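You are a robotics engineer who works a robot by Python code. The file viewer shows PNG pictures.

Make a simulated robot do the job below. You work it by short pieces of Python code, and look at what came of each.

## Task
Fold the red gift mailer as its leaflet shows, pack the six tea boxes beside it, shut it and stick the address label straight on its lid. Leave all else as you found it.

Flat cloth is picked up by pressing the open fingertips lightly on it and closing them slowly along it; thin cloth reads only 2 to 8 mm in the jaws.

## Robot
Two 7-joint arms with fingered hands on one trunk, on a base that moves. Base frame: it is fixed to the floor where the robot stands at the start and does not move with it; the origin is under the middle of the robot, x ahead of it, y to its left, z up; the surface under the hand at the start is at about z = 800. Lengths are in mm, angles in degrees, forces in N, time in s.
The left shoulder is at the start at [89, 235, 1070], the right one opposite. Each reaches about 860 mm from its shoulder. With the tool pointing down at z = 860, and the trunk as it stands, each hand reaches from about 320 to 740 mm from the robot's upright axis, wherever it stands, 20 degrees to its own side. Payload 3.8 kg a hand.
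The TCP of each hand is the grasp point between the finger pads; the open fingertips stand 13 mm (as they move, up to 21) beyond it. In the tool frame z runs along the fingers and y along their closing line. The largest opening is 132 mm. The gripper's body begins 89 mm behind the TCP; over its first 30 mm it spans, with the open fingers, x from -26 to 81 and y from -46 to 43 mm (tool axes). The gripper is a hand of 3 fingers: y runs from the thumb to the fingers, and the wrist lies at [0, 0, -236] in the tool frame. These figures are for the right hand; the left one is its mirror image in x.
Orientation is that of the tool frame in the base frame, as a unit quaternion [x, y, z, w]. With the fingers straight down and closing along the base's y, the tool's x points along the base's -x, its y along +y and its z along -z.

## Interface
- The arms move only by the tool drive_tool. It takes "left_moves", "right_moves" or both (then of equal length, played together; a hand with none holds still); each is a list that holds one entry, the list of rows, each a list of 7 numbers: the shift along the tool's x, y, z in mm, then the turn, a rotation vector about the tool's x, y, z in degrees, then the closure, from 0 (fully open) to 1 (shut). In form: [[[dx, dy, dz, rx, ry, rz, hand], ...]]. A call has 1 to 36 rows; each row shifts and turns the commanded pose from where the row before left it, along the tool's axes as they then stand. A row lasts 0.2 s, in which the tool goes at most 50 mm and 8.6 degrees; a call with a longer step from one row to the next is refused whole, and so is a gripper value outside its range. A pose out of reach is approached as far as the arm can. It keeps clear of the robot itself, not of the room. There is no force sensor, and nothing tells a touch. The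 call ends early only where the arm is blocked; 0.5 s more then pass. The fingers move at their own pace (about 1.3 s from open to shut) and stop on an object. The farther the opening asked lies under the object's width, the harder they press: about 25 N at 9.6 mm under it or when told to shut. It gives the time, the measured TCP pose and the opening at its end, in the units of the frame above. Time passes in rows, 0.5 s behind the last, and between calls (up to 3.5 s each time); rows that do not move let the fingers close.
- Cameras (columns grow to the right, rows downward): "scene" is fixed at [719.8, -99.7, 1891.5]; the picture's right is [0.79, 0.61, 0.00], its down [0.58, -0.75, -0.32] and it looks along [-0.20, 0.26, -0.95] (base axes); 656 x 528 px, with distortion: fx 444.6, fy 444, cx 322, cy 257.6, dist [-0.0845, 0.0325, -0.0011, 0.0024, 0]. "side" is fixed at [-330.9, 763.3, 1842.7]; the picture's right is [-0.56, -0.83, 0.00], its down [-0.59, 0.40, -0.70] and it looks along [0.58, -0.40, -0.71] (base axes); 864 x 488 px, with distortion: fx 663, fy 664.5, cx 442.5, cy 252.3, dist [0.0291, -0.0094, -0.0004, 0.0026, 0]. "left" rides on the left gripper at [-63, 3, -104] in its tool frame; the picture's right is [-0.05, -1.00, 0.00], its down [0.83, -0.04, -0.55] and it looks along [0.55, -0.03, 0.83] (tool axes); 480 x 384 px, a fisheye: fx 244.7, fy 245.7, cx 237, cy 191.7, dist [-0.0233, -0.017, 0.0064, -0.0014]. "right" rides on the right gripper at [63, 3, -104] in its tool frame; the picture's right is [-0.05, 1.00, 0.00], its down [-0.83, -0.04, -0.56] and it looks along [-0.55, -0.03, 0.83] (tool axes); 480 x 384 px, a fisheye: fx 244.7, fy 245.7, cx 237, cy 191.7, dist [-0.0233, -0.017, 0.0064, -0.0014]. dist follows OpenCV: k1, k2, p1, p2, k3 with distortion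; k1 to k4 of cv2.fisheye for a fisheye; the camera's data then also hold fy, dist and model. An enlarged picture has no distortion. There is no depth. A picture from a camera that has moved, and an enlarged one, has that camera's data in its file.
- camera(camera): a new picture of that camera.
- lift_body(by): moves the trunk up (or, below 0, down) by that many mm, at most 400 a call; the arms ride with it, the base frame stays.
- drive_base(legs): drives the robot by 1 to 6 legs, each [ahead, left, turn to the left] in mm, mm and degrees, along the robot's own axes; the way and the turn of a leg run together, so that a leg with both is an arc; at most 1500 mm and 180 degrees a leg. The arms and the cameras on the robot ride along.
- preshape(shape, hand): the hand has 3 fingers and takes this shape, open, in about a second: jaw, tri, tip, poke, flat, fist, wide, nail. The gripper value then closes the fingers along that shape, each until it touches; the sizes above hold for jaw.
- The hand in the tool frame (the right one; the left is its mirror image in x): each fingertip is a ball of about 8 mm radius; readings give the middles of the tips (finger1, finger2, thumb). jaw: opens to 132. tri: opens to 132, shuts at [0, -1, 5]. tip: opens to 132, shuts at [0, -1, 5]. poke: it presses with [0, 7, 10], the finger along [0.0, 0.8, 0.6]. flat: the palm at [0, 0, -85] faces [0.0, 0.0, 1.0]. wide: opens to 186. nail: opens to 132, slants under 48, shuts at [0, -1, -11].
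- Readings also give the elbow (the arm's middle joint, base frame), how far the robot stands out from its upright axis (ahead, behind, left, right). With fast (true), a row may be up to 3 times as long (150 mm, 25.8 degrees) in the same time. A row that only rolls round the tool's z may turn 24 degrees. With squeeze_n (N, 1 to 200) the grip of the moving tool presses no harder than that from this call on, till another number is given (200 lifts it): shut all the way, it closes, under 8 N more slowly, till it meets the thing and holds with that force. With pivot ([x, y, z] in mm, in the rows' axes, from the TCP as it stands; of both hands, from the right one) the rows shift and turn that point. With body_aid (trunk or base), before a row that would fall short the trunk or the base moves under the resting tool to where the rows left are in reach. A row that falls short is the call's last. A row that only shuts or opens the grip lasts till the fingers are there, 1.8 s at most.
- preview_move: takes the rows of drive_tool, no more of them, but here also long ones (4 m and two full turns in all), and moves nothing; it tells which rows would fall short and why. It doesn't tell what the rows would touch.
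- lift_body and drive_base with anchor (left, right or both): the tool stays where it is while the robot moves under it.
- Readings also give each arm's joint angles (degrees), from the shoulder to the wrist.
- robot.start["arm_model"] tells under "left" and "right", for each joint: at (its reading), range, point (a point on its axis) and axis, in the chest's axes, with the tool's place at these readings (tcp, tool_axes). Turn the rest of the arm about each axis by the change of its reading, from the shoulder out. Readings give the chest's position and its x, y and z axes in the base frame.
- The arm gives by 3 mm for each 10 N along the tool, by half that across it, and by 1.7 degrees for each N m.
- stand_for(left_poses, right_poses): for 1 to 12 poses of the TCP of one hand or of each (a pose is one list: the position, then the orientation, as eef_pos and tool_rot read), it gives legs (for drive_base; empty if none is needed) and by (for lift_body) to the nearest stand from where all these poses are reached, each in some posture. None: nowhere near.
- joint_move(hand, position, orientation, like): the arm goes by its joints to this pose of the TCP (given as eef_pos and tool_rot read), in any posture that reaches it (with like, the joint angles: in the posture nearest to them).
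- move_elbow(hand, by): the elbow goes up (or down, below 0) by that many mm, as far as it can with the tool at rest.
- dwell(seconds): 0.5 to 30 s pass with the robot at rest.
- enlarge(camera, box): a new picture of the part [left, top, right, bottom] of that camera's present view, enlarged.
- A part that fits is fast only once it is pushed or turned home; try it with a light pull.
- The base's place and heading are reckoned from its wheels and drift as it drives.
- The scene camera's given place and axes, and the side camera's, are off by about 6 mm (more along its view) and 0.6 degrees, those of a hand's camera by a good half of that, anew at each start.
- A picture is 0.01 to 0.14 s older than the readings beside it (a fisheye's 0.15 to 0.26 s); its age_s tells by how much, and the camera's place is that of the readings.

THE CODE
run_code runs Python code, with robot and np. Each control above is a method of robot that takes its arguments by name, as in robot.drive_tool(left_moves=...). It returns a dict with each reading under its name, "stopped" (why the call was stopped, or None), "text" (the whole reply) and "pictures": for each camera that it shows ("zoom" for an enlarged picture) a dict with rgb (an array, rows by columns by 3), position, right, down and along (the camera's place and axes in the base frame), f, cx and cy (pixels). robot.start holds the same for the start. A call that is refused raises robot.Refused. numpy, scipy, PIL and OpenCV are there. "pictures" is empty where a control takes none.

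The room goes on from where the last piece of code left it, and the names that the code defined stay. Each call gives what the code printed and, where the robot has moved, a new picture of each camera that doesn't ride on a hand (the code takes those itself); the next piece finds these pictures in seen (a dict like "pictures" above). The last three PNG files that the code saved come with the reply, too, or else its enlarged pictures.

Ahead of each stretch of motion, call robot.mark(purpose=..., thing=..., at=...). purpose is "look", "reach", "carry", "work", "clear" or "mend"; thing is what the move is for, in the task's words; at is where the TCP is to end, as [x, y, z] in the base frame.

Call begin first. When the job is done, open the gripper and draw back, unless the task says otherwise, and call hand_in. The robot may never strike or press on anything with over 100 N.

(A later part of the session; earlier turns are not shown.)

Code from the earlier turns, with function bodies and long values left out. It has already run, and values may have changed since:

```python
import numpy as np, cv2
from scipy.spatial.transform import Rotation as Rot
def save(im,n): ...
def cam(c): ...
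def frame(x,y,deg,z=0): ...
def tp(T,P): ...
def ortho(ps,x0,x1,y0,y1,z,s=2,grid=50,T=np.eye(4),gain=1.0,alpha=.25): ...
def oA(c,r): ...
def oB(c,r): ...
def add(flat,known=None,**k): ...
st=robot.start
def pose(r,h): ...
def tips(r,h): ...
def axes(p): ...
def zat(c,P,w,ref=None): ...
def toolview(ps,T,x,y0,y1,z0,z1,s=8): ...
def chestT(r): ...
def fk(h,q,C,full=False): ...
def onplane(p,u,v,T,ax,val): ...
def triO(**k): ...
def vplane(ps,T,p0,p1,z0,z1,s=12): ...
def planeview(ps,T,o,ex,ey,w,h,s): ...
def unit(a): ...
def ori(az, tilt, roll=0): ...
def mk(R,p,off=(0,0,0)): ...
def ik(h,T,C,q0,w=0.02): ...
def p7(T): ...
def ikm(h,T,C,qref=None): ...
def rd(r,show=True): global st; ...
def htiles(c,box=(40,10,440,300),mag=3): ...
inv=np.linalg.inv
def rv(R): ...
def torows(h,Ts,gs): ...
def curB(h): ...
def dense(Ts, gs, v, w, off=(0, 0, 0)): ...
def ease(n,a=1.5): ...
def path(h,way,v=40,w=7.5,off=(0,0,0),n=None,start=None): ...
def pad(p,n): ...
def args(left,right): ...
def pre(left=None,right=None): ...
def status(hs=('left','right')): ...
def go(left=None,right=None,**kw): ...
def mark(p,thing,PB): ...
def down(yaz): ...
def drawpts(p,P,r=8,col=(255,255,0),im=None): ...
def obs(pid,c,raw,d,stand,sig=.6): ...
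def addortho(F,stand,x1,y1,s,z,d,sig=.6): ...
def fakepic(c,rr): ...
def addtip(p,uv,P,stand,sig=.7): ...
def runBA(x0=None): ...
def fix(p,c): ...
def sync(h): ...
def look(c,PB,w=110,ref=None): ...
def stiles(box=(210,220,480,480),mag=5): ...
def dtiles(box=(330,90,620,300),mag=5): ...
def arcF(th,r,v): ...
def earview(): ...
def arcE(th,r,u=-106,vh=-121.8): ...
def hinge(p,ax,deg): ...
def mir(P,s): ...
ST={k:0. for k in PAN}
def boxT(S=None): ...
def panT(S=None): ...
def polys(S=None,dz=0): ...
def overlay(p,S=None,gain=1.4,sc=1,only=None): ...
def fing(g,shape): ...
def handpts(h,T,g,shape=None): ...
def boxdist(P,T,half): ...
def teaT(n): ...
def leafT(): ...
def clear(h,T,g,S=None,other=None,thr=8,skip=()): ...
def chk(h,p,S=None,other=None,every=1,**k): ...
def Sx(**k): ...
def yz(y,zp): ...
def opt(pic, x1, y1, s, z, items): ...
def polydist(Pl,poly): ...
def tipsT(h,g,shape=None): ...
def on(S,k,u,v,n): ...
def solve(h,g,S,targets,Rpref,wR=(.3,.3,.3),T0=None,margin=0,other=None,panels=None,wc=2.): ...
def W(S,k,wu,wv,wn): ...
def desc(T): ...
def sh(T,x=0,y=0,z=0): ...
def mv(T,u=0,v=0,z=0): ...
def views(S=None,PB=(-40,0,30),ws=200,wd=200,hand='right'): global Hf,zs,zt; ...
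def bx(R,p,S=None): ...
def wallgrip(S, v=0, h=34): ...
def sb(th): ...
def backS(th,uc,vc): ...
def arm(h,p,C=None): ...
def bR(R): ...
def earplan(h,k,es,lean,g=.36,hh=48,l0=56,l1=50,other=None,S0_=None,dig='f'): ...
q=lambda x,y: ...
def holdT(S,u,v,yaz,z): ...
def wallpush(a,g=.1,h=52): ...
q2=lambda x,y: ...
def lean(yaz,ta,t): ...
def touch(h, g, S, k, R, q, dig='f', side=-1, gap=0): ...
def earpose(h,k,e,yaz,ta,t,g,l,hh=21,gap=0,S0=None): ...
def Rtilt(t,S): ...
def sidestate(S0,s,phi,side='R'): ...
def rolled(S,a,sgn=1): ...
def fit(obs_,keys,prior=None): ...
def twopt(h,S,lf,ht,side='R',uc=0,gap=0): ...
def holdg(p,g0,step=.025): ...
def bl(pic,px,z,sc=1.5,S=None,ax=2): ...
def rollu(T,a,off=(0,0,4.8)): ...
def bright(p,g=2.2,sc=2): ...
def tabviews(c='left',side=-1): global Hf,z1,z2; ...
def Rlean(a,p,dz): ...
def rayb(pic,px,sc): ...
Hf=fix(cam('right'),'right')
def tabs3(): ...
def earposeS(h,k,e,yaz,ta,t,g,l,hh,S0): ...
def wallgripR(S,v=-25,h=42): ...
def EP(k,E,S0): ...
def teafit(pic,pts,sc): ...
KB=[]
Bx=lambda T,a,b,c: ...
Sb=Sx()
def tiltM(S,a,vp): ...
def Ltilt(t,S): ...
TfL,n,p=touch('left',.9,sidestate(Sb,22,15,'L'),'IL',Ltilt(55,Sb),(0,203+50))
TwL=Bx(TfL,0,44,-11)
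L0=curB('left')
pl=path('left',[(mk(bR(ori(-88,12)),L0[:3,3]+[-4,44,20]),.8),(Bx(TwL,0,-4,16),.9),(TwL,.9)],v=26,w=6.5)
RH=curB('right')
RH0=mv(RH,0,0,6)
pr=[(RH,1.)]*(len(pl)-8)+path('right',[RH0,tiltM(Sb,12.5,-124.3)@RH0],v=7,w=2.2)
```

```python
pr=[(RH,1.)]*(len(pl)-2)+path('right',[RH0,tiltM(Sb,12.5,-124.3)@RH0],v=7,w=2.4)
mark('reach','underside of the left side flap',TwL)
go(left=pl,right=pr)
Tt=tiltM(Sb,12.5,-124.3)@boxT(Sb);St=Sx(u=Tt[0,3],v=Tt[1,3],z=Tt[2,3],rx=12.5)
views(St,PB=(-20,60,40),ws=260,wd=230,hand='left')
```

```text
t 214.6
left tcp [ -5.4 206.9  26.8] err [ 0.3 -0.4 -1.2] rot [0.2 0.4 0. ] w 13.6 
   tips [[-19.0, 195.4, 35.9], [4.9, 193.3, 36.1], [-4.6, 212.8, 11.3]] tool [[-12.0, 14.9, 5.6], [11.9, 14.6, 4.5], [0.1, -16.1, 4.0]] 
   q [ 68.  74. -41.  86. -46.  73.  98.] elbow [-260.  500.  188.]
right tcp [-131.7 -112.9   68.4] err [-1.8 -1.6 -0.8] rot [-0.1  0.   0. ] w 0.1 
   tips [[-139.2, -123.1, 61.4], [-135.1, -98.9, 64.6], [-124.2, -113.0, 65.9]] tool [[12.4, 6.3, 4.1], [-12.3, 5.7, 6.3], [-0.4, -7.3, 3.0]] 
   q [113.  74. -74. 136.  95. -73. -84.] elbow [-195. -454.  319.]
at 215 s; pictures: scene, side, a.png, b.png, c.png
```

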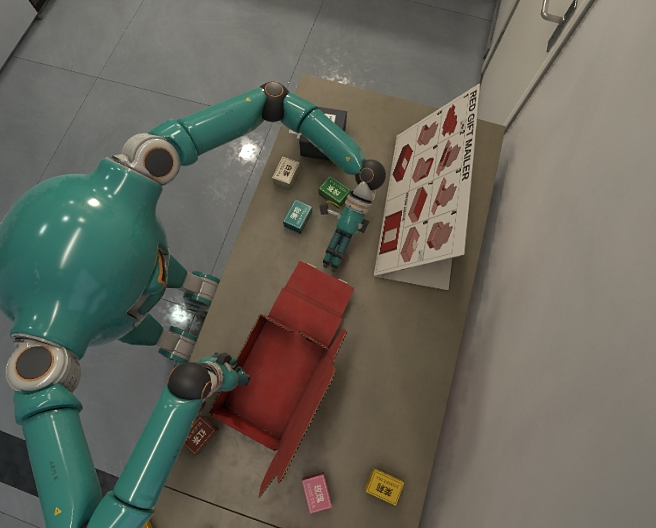

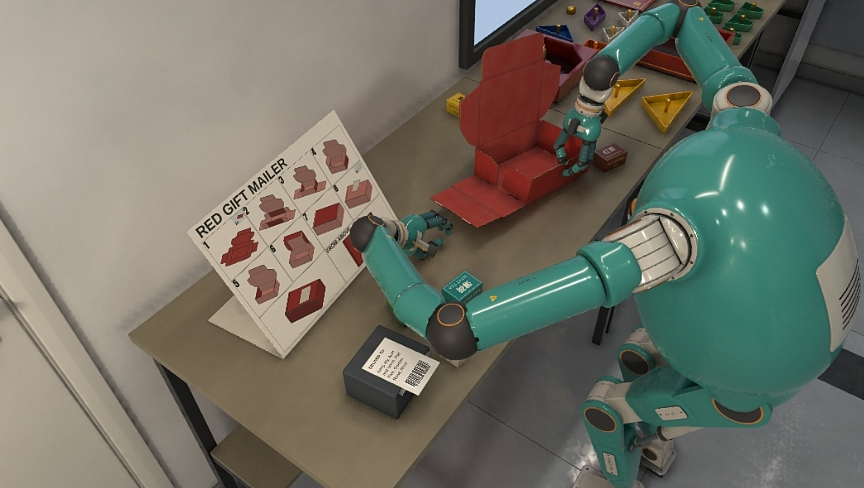

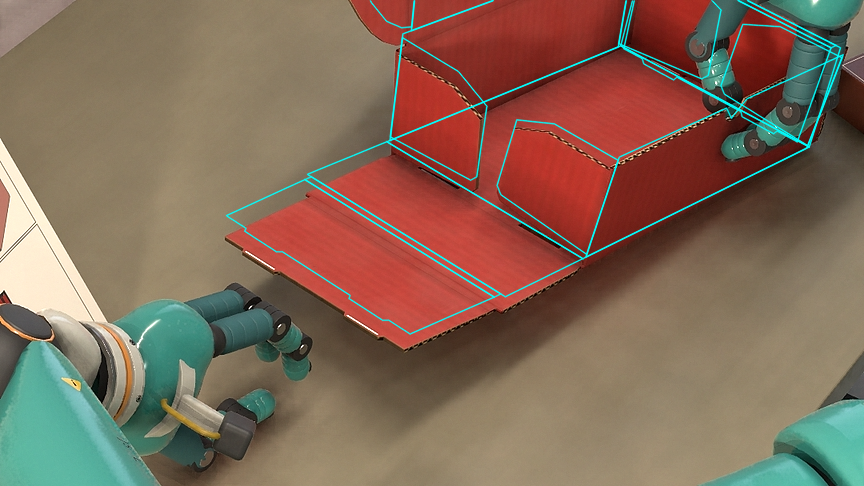

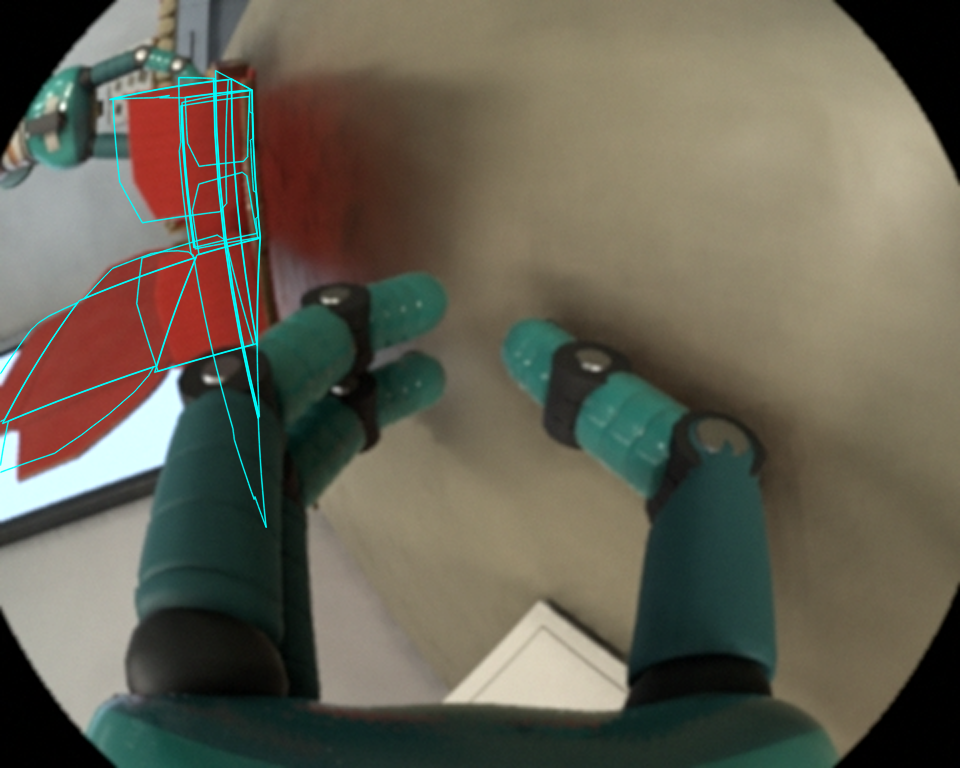

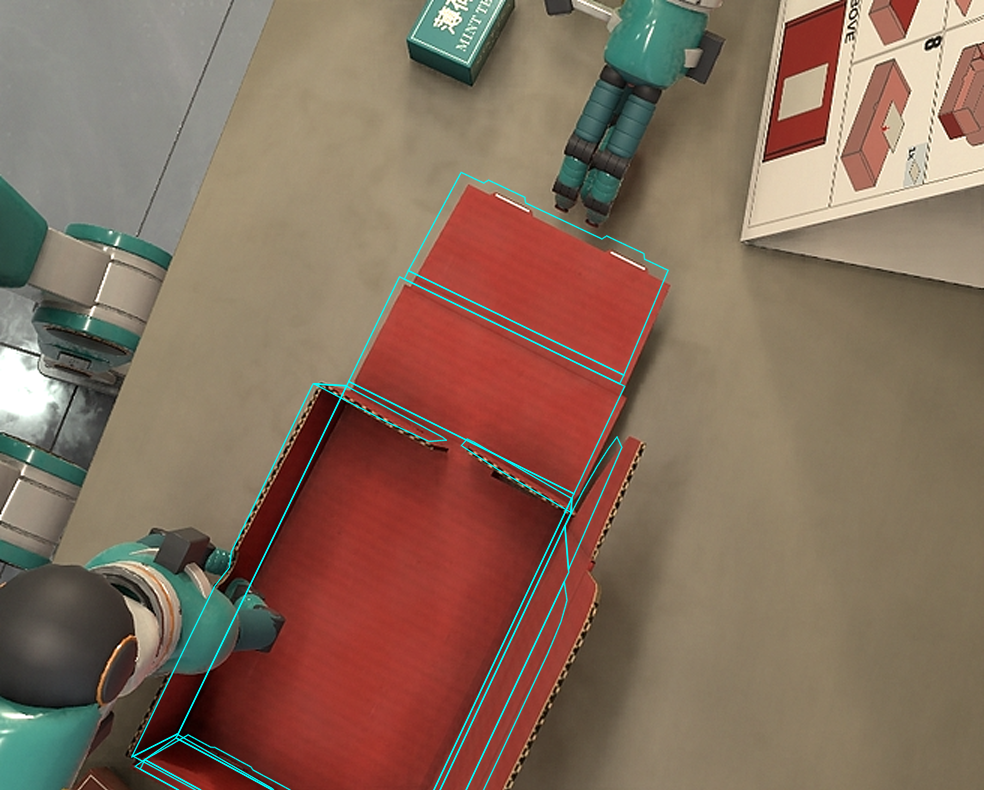

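```python
import inspect
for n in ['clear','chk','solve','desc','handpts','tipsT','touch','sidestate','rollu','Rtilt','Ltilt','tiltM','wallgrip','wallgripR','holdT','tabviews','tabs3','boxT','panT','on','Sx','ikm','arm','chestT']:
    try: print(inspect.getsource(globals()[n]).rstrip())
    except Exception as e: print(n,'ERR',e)
print(desc(TwL)); print(desc(TfL)); print(desc(RH0)); print(desc(RH))
print(st['text'] if 'text' in st else st.keys())
```

```text
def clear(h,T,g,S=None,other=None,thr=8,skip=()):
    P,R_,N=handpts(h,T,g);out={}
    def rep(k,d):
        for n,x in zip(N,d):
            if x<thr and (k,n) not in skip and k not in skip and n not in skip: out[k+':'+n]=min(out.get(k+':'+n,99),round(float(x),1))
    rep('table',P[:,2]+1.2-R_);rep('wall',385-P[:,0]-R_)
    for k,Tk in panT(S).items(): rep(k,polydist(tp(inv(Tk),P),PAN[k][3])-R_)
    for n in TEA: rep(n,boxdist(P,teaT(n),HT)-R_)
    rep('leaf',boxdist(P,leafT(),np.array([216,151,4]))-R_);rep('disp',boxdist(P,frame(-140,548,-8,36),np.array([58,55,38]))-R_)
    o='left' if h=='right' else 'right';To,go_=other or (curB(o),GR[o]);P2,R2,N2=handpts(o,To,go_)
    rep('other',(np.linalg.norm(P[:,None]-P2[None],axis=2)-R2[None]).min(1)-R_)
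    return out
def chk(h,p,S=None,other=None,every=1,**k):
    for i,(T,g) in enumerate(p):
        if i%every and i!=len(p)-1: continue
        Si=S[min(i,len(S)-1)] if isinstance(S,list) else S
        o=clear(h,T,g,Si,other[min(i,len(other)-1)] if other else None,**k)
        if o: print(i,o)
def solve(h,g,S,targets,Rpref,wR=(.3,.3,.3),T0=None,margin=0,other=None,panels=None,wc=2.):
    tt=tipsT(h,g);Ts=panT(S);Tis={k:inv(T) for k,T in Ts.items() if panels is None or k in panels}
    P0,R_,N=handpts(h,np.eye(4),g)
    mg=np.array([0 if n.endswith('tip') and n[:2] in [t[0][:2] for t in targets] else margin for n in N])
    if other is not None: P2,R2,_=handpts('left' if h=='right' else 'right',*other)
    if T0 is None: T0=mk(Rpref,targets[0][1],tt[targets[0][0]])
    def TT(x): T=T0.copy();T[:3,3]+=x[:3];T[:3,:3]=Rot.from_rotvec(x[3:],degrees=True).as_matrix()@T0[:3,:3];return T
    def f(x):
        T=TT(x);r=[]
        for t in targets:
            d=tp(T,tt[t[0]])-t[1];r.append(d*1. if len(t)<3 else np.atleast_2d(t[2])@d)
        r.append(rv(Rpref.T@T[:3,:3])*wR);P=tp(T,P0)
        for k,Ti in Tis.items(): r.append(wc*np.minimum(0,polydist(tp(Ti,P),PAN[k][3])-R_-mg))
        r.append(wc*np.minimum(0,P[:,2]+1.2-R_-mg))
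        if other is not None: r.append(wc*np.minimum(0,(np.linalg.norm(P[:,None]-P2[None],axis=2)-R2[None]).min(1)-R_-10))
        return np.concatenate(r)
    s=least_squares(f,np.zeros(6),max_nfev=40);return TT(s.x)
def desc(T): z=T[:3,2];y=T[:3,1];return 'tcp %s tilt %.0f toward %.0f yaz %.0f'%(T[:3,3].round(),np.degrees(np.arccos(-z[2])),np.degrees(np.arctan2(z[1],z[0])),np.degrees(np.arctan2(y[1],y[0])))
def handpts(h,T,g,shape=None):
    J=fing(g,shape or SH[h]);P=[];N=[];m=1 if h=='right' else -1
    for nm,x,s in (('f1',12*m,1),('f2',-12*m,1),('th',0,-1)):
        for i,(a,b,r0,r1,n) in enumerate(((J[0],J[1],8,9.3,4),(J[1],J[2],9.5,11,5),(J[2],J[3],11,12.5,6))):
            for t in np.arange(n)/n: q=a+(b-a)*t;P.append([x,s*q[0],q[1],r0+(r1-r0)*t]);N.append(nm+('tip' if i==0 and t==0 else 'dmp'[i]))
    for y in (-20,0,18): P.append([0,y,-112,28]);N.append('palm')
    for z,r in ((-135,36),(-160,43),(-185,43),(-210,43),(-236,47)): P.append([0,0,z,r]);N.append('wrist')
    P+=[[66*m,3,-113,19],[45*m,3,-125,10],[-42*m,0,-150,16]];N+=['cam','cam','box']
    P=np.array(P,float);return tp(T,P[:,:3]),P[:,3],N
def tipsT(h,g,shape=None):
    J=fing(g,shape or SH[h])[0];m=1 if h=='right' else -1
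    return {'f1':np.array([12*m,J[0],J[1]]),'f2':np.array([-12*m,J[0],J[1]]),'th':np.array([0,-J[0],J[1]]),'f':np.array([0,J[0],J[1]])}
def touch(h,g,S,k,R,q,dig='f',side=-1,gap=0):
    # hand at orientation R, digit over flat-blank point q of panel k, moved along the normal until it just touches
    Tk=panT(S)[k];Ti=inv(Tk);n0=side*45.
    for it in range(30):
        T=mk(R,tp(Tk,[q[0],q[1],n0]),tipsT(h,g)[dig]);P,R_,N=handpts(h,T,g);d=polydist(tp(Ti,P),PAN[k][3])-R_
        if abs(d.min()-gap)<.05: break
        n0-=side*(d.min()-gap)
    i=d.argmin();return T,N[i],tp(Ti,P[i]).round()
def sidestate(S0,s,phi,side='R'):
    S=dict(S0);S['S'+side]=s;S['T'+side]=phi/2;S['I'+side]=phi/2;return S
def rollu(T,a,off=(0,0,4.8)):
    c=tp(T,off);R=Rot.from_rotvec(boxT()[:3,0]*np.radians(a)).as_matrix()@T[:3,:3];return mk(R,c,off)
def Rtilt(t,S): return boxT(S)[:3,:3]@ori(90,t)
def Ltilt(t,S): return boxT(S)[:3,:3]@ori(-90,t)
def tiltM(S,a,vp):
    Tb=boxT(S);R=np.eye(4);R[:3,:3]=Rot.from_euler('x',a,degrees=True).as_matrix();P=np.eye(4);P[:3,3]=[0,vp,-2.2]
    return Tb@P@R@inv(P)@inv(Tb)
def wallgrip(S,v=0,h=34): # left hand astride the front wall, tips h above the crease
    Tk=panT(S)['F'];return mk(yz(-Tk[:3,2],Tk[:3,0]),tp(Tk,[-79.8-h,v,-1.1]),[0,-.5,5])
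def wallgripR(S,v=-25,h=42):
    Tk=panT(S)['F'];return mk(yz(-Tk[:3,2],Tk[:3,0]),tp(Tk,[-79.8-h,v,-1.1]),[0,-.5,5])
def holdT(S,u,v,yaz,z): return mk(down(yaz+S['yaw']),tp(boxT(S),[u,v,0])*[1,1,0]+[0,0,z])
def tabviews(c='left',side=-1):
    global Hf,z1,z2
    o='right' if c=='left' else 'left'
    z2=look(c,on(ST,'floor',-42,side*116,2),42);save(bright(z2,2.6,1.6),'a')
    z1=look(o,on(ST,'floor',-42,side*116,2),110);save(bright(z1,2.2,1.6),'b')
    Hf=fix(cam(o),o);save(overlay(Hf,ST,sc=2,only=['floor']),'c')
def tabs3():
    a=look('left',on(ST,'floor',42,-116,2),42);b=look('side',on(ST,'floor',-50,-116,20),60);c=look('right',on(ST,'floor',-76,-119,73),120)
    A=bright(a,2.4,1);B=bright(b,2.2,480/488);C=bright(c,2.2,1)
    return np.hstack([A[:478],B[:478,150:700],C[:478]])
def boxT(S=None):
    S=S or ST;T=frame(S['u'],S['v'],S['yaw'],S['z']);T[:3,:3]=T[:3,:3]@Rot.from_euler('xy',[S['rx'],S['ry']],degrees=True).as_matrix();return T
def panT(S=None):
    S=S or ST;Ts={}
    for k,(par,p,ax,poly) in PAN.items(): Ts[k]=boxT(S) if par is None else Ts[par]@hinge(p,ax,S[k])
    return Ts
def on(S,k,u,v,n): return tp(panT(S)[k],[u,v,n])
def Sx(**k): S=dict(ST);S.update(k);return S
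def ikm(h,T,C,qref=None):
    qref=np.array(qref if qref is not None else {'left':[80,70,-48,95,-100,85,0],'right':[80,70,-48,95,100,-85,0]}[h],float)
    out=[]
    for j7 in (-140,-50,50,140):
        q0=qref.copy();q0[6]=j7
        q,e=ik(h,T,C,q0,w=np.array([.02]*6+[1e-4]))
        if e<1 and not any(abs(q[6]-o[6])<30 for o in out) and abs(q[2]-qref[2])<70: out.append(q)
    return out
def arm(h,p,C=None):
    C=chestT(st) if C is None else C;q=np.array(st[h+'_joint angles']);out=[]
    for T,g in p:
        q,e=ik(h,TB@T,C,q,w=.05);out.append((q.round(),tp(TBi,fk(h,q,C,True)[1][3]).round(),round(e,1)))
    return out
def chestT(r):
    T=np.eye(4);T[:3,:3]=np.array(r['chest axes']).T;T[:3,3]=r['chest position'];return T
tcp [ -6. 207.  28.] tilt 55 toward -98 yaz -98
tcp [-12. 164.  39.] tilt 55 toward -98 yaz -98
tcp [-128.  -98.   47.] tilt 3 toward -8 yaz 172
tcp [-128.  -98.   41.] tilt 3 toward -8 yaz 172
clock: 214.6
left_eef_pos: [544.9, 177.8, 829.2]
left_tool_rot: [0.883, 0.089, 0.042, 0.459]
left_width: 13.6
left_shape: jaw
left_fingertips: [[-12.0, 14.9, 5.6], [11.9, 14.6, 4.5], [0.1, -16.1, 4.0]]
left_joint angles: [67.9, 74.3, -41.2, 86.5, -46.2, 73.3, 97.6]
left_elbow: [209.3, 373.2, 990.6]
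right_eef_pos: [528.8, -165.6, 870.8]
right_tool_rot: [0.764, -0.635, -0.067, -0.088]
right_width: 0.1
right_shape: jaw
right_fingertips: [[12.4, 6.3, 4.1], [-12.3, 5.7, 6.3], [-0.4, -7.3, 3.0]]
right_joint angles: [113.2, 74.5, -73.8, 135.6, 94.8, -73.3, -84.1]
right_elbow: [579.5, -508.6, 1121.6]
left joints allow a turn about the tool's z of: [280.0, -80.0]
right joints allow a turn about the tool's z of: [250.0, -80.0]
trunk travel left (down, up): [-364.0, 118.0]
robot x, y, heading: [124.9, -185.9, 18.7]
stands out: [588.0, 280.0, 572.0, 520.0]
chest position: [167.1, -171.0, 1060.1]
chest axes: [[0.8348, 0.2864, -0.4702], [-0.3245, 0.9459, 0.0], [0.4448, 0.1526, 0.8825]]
at 215 s; pictures: none, as the robot has not moved
```

```python
Stilt=dict(Sb); 
Mt=tiltM(Sb,12.5,-124.3)
zs=look('side',(-40,40,30),300);save(bright(zs,1.4,1.3),'a')
zt=look('scene',(-40,0,30),260);save(bright(zt,1.4,1.5),'c')
Hl=fix(cam('left'),'left');save(bright(Hl,1.8,2),'b')
```

```text
at 215 s; pictures: a.png, c.png, b.png
```

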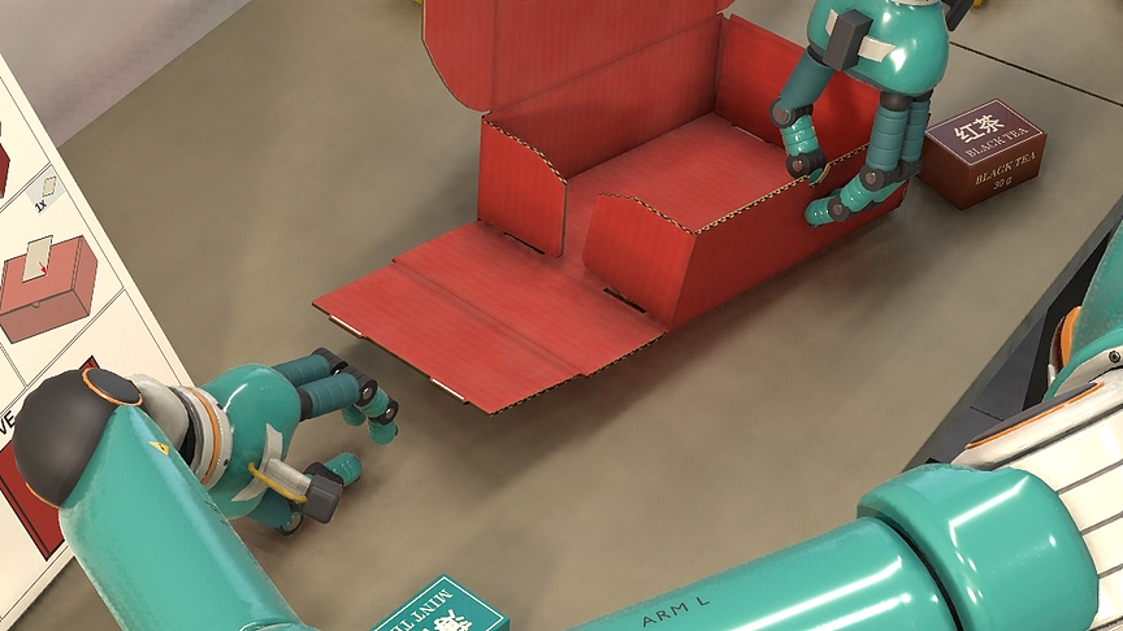

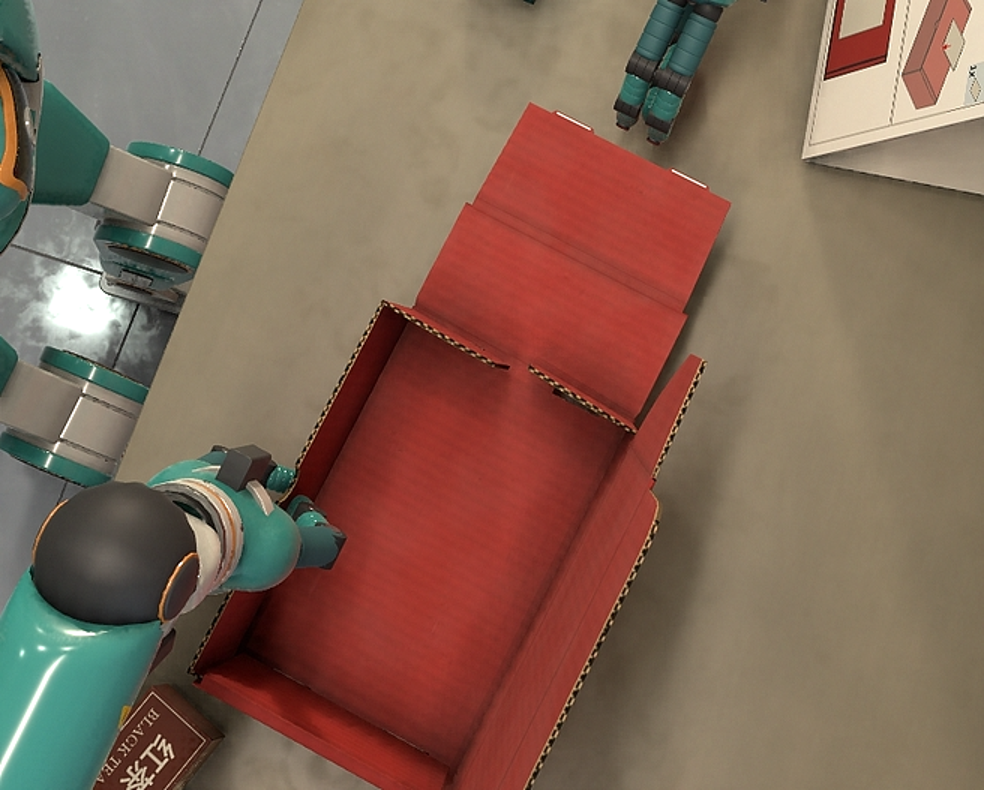

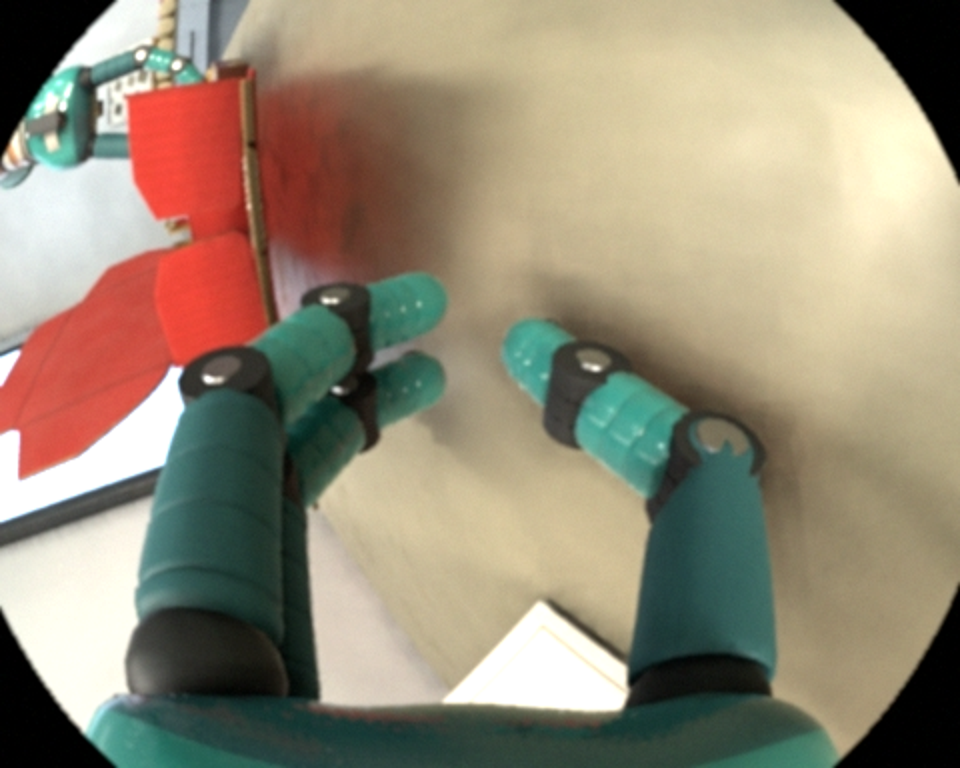

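```python
q13=lambda x,y:((x+.5)/1.3-.5,(y+.5)/1.3-.5)
ob=[(zs,'IL',(73.3,274.3),q13(312,303)),(zs,'IL',(-73.3,274.3),q13(491,414)),(zs,'floor',(-79.8,123.2),q13(668,332)),(zs,'F',(-151.7,120.2),q13(696,234)),(zs,'B',(152.5,120.2),q13(484,116)),
(zt,'IL',(-73.3,274.3),q(529,102)),(zt,'IL',(73.3,274.3),q(730,204)),(zt,'F',(-151.7,120.2),q(385,302)),(zt,'F',(-151.7,-120.2),q(192,673)),(zt,'B',(152.5,120.2),q(635,432)),(Hl,'IL',(-73.3,274.3),q2(243,78))]
fit(ob,['u','v','yaw','z','rx','ry','SL'])
print(on(ST,'IL',-73,274.3,-2.2),on(ST,'IL',73,274.3,-2.2),on(ST,'floor',-79.8,-123.2,-2.2),on(ST,'floor',79.8,-123.2,-2.2))
save(overlay(Hl,ST,gain=1.8,sc=2),'b');save(overlay(zs,ST,sc=1.3),'a')
Stl=dict(ST)
for d in [(0,-7,-9),(0,-7,-14),(0,0,-14),(0,0,-18)]:
    T=mv(TfL,*(boxT(Sb)[:3,:3]@d));print(d,desc(T),clear('left',T,.9,Stl,thr=12))
```

```text
{'u': -47.5, 'v': -101.1, 'yaw': -8.2, 'z': 23.8, 'rx': 8.8, 'ry': 1.6, 'SL': 1.3} res [ 0.2 -0.2  0.1  1.2 -1.   0.7 -0.5 -0.1 -0.6  0.3 -1.  -0.6 -0.1 -1.8 -1.5  0.2 -1.7  1.   1.1  1.1 -0.   1. ]
[-80.  177.2  68.8] [ 64.5 156.5  64.6] [-144.4 -209.9    5.1] [  13.5 -232.6    0.5]
(0, -7, -9) tcp [-12. 157.  30.] tilt 55 toward -98 yaz -98 {'table:thtip': 8.0, 'table:thd': 10.3, 'table:thm': 11.2, 'table:thp': 9.8, 'IL:f1d': 4.9, 'IL:f1m': -10.1, 'IL:f1p': 7.1, 'IL:f2d': 4.3, 'IL:f2m': -10.1, 'IL:f2p': 7.8}
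(0, -7, -14) tcp [-12. 157.  25.] tilt 55 toward -98 yaz -98 {'table:thtip': 3.0, 'table:thd': 5.3, 'table:thm': 6.2, 'table:thp': 4.8, 'IL:f1d': 9.8, 'IL:f1m': -9.7, 'IL:f1p': 2.1, 'IL:f2d': 9.2, 'IL:f2m': -9.1, 'IL:f2p': 2.8}
(0, 0, -14) tcp [-12. 164.  25.] tilt 55 toward -98 yaz -98 {'table:thtip': 3.0, 'table:thd': 5.3, 'table:thm': 6.2, 'table:thp': 4.8, 'IL:f1d': 11.0, 'IL:f1m': -6.4, 'IL:f1p': 3.6, 'IL:f2d': 10.4, 'IL:f2m': -6.1, 'IL:f2p': 4.3}
(0, 0, -18) tcp [-12. 164.  21.] tilt 55 toward -98 yaz -98 {'table:thtip': -1.0, 'table:thd': 1.3, 'table:thm': 2.2, 'table:thp': 0.8, 'IL:f1m': -6.4, 'IL:f1p': 0.1, 'IL:f2m': -6.4, 'IL:f2p': 0.8}
at 215 s; pictures: b.png, a.png
```

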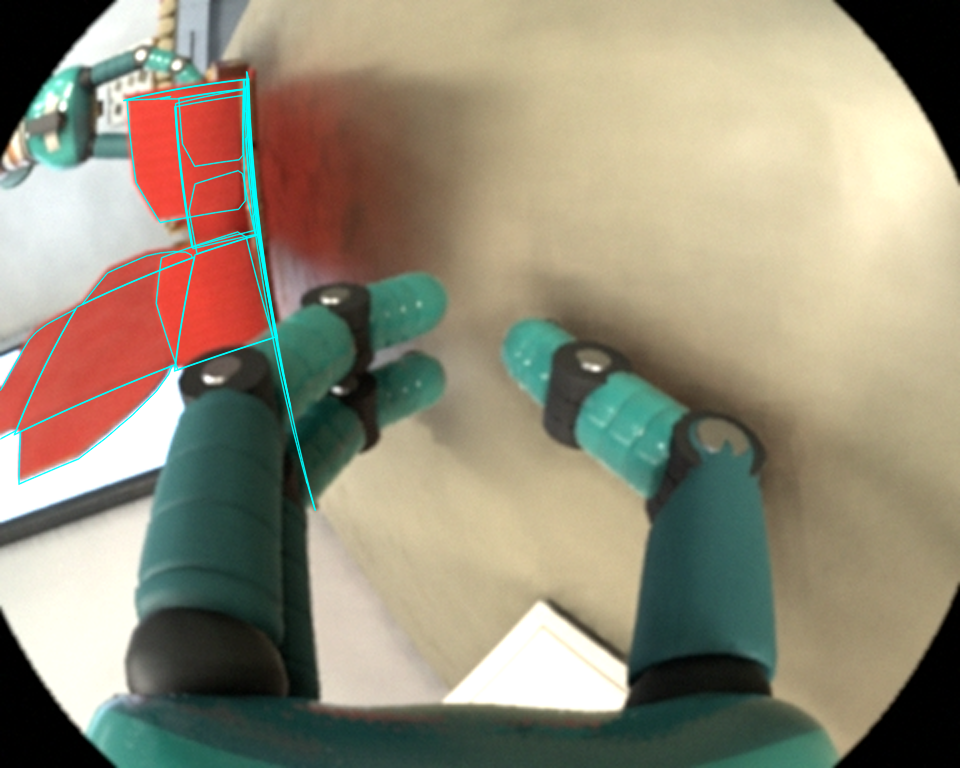

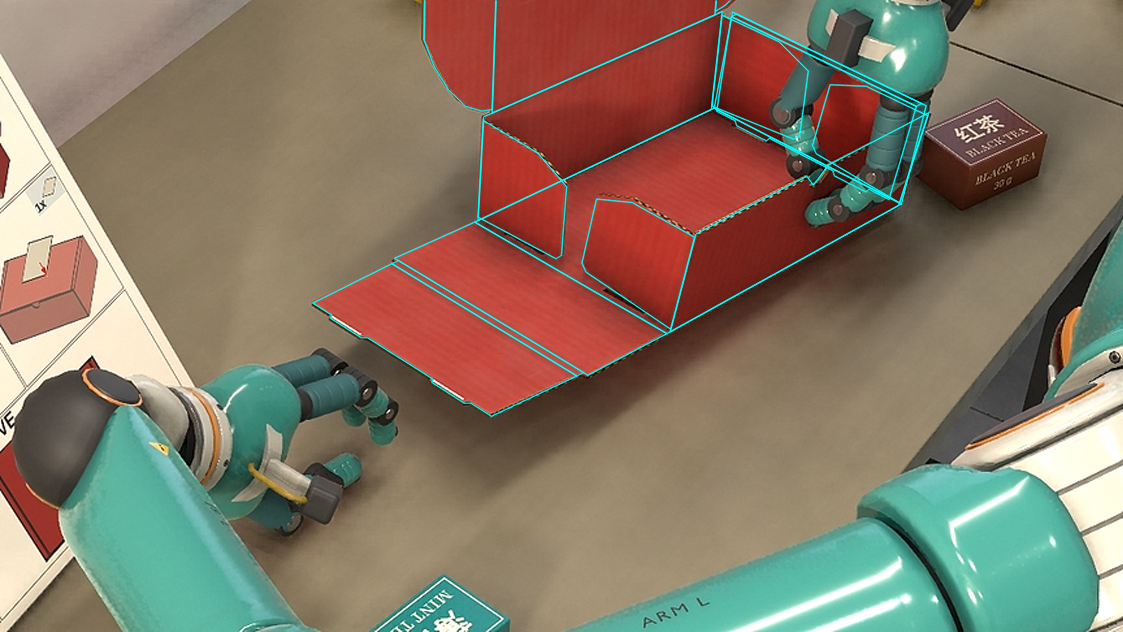

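```python
def jts(h,T,g,S):
    J=fing(g,'jaw');Ti=inv(boxT(S))
    return [tp(Ti@T,[0,j[0],j[1]]).round(0)[1:] for j in J],[tp(Ti@T,[0,-j[0],j[1]]).round(0)[1:] for j in J]
Sf=dict(Sb);Sf.update(u=-47.5,v=-99,yaw=-8.2)
print('flap end in flat box frame',tp(inv(boxT(Sf)),on(Stl,'IL',0,274.3,-2.2)).round(1))
print(jts('left',curB('left'),.9,Sf))
for s,ph,g in [(36,22,.9),(48,30,.8),(60,40,.68)]:
    S=sidestate(Sf,s,ph,'L');T,n,pp=touch('left',g,S,'IL',Ltilt(57,Sf),(0,253));print(s,ph,desc(T),n,pp,jts('left',T,g,Sf), 'end',tp(inv(boxT(Sf)),on(S,'IL',0,274.3,-2.2)).round(1))
for s,ph in [(20,0),(25,5),(25,10),(30,15)]:
    S=sidestate(Sf,s,ph,'L');T,n,pp=touch('left',.9,S,'IL',Ltilt(57,Sf),(0,253));print(s,ph,desc(T),n,pp,jts('left',T,.9,Sf)[0], 'end',tp(inv(boxT(Sf)),on(S,'IL',0,274.3,-2.2)).round(1))
```

```text
flap end in flat box frame [  1.4 268.8  65.7]
([array([296.,  36.]), array([313.,  52.]), array([319.,  84.]), array([369., 102.])], [array([314.,  12.]), array([334.,  22.]), array([366.,  17.]), array([400.,  58.])])
36 22 tcp [-14. 133.  76.] tilt 57 toward -98 yaz -98 f1tip [-12. 253. -10.] ([array([222.,  85.]), array([239., 100.]), array([246., 132.]), array([297., 148.])], [array([239.,  59.]), array([259.,  69.]), array([291.,  62.]), array([326., 102.])]) end [  0.  226.6 107.1]
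48 30 tcp [-17. 111.  93.] tilt 57 toward -98 yaz -98 f1tip [-12. 253. -10.] ([array([196., 107.]), array([213., 122.]), array([222., 153.]), array([274., 164.])], [array([219.,  71.]), array([240.,  80.]), array([273.,  76.]), array([304., 119.])]) end [ -0.  192.3 129.5]
60 40 tcp [-21.  82. 100.] tilt 57 toward -98 yaz -98 f1tip [-12. 253. -10.] ([array([163., 121.]), array([180., 135.]), array([193., 166.]), array([245., 171.])], [array([195.,  71.]), array([215.,  81.]), array([248.,  80.]), array([275., 126.])]) end [  0.  150.9 140.4]
20 0 tcp [ -9. 166.   9.] tilt 57 toward -98 yaz -98 f2m [ 12. 281.  -9.] [array([255.,  17.]), array([272.,  32.]), array([279.,  65.]), array([330.,  80.])] end [  0.  265.9  49.6]
25 5 tcp [-10. 159.  33.] tilt 57 toward -98 yaz -98 f1m [-12. 280. -10.] [array([248.,  42.]), array([266.,  57.]), array([273.,  89.]), array([323., 105.])] end [  0.  258.3  67.7]
25 10 tcp [-11. 156.  40.] tilt 57 toward -98 yaz -98 f1m [-12. 281. -10.] [array([246.,  49.]), array([263.,  64.]), array([270.,  96.]), array([321., 112.])] end [  0.  254.9  73.3]
30 15 tcp [-12. 146.  59.] tilt 57 toward -98 yaz -98 f1m [-12. 281.  -9.] [array([235.,  68.]), array([252.,  83.]), array([259., 115.]), array([310., 131.])] end [  0.  243.8  89.4]
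at 215 s; pictures: none, as the robot has not moved
```

```python
Tb_=boxT(Sf);Rl=Ltilt(57,Sf);tf=tipsT('left',.9)['f']
Lp=lambda v,z,R=Rl: mk(R,tp(Tb_,[0,v,z]),tf)
pl=path('left',[Lp(264,32,Ltilt(55,Sf)),Lp(257,44),Lp(245,60),Lp(233,75)],v=14,n=11)
for T,g in pl: print(jts('left',T,g,Sf)[0][0],end=' ')
print()
pr0=path('right',[tiltM(Sb,6,-124.3)@RH0,RH0,RH],v=10,w=3.2,n=6)
pr=[(curB('right'),1.)]*(len(pl)-len(pr0))+pr0
print(len(pl),len(pr0))
chk('left',pl[:6],Stl,thr=5)
pre(pl,pr)
```

```text
[292.  35.] [284.  33.] [275.  32.] [266.  32.] [260.  37.] [256.  45.] [251.  53.] [245.  60.] [240.  67.] [235.  73.] [233.  75.] 
11 6
0 {'table:thtip': 4.8}
1 {'table:thtip': 2.9, 'table:thp': 4.7}
2 {'table:thtip': 1.8, 'table:thd': 4.1, 'table:thp': 3.6}
3 {'table:thtip': 1.5, 'table:thd': 3.8, 'table:thm': 4.7, 'table:thp': 3.3}
4 {'IL:f1m': 0.8, 'IL:f2m': 0.8}
5 {'IL:f1d': 0.4, 'IL:f1m': -3.9, 'IL:f2d': -0.3, 'IL:f2m': -3.8}
every row is in reach
left fingertips at the last pose, as now bent (base frame): [[549.0, 103.0, 877.0], [573.0, 107.0, 877.0], [558.0, 122.0, 852.0]]
right fingertips at the last pose, as now bent (base frame): [[522.0, -165.0, 838.0], [518.0, -141.0, 836.0], [533.0, -151.0, 840.0]]
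at 215 s; pictures: scene, side
```

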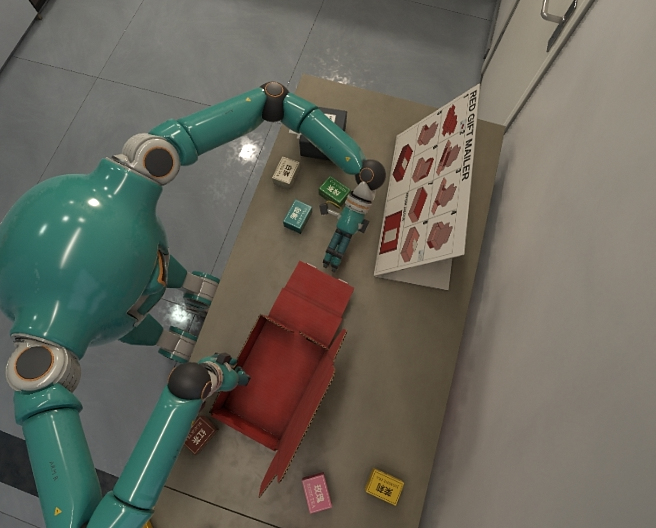

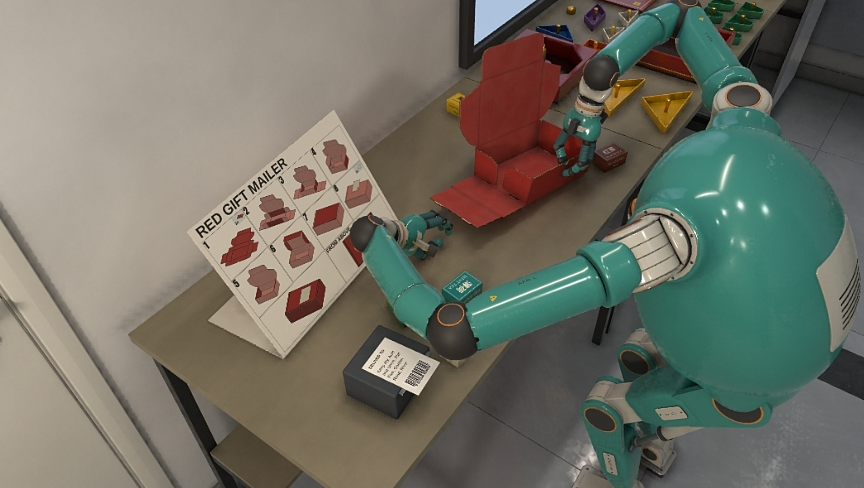

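```python
pl=path('left',[Lp(268,36,Ltilt(55,Sf)),Lp(259,46),Lp(246,61),Lp(233,75)],v=14,n=11)
pr=[(curB('right'),1.)]*(len(pl)-len(pr0))+pr0
chk('left',pl[:6],Stl,thr=4)
mark('work','left side wall of the mailer',pl[-1][0])
go(pl,pr)
ST.update(sidestate(Sf,30,15,'L'))
views(PB=(-40,0,50),ws=240,wd=260,hand='left')
```

```text
4 {'IL:f1m': 1.9, 'IL:f2m': 1.8}
5 {'IL:f1d': -2.8, 'IL:f1m': -3.9, 'IL:f2d': -3.5, 'IL:f2m': -4.2}
t 217.2
left tcp [-13.4 145.4  65.8] err [-0.9  1.5 -0.3] rot [0.1 0.3 0. ] w 13.5 
   tips [[-26.9, 136.1, 75.2], [-3.2, 132.1, 75.5], [-12.6, 150.8, 50.1]] tool [[-12.1, 13.9, 4.3], [11.9, 14.6, 4.5], [0.1, -16.1, 4.0]] 
   q [ 72.  72. -42.  94. -48.  68. 107.] elbow [-243.  489.  195.]
right tcp [-129.2  -97.9   46.9] err [-1.   0.6  6. ] rot [ 0.1 -0.2  0.1] w 0.1 
   tips [[-138.2, -108.4, 42.4], [-133.6, -85.1, 41.7], [-121.7, -98.5, 44.3]] tool [[11.6, 7.7, 4.1], [-12.1, 6.4, 4.9], [-0.4, -7.3, 3.0]] 
   q [117.  61. -80. 130.  93. -83. -77.] elbow [-151. -393.  317.]
at 217 s; pictures: scene, side, a.png, b.png, c.png
```

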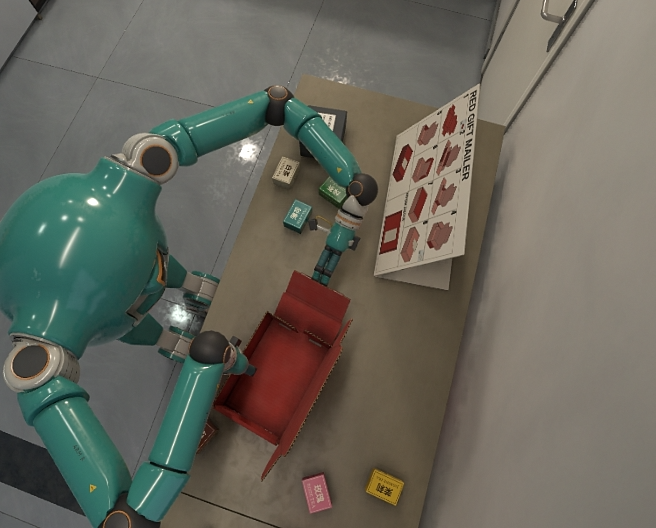

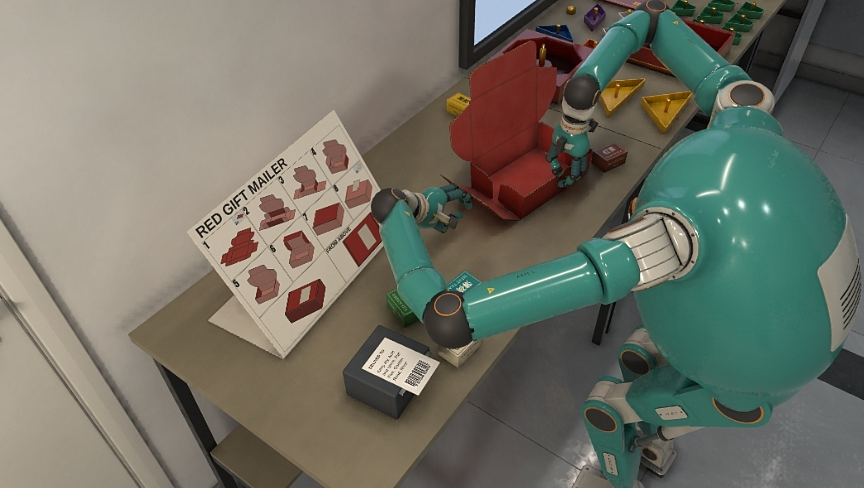

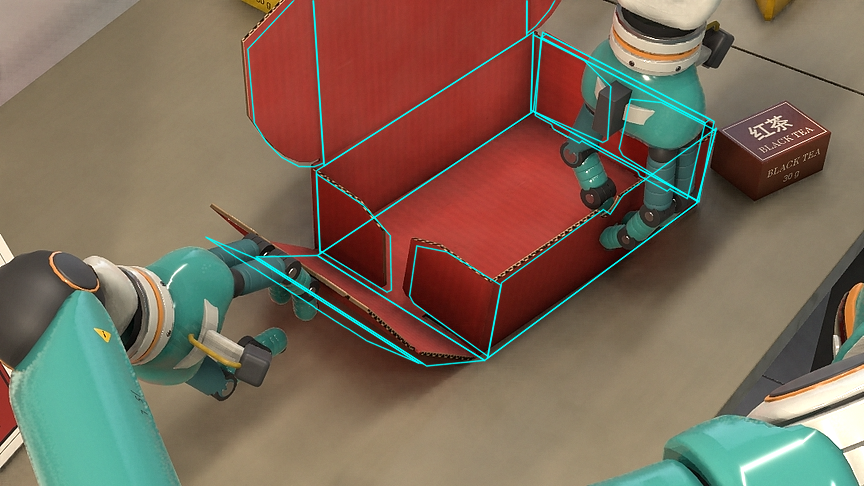

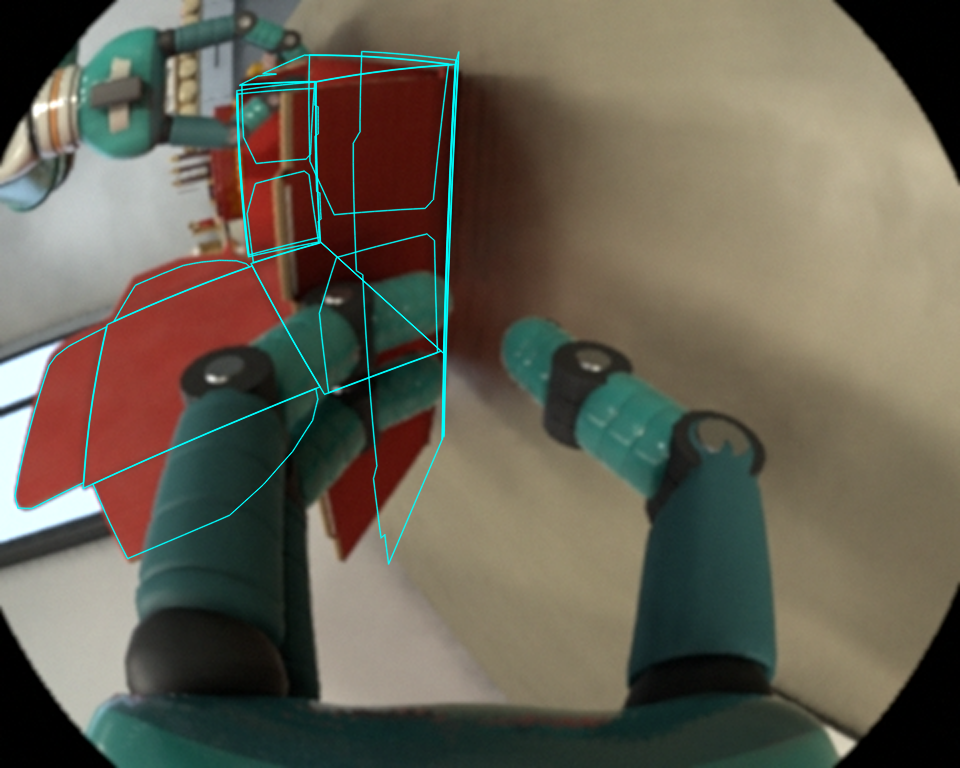

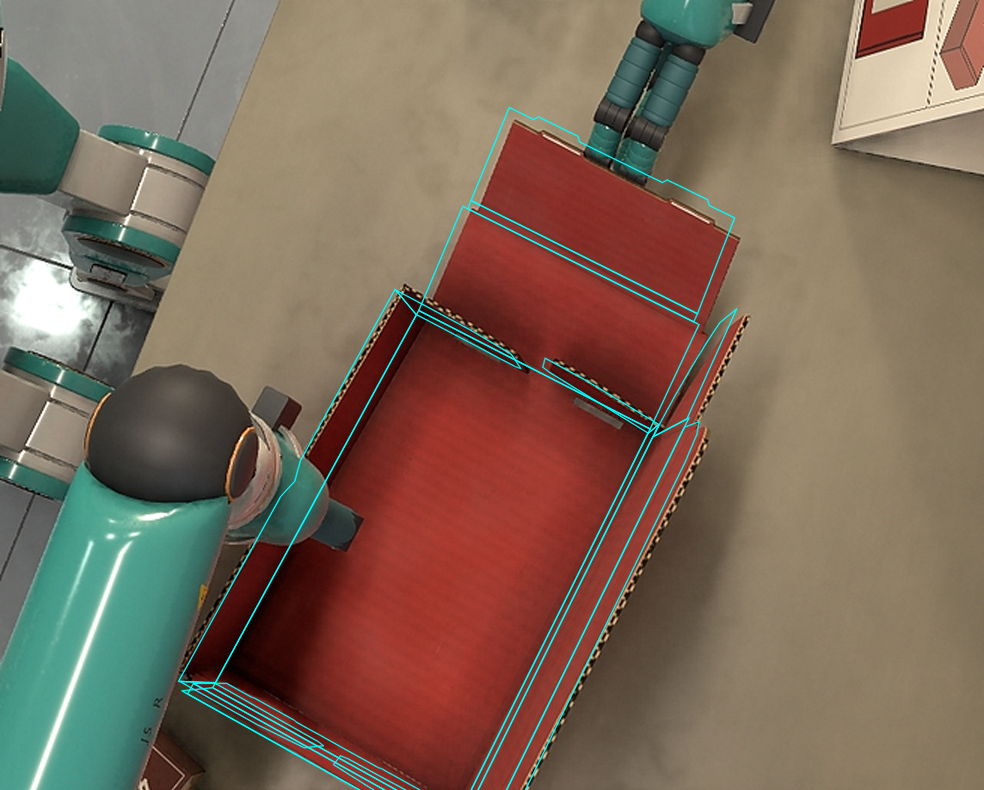

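```python
ob=[(zs,'IL',(73.3,274.3),(211,206)),(zs,'floor',(-79.8,123.2),(487,358)),(zs,'F',(-151.7,120.2),(500,283)),(zs,'B',(152.5,120.2),(317,169)),
(zt,'IL',(-73.3,274.3),q(515,121)),(zt,'IL',(73.3,274.3),q(739,238)),(zt,'F',(-151.7,120.2),q(403,287)),(zt,'F',(-151.7,-120.2),q(182,677)),(zt,'B',(152.5,120.2),q(663,430)),(Hf,'IL',(-73.3,274.3),q2(283,92)),(Hf,'IL',(73.3,274.3),q2(342,560)),(zt,'SL',(-79.8,197),q(468,211))]
fit(ob,['u','v','yaw','SL','phL','F','B'])
save(overlay(zs,ST),'a');save(overlay(zt,ST,sc=1.5),'c')
print(jts('left',curB('left'),.9,ST)[0],tp(inv(boxT()),on(ST,'IL',0,274.3,-2.2)).round(1))
print(tp(inv(boxT()),tp(curB('left'),tf)))
```

```text
{'u': -45.4, 'v': -99.8, 'yaw': -9.4, 'SL': 36.3, 'phL': 15.2, 'F': 85.2, 'B': 86.7} res [ 0.6  1.8 -6.5 -0.4 -2.9 -1.4 -1.1 -1.2 -3.  -0.1 -1.4 -0.1 -1.3  1.5 -3.   0.2 -1.2 -0.4  0.  -0.1 -0.   0.6 -0.3  0.8]
[array([233.,  75.]), array([251.,  90.]), array([258., 122.]), array([308., 138.])] [  0.  233.  102.4]
[ -7.  233.4  75. ]
at 217 s; pictures: a.png, c.png
```

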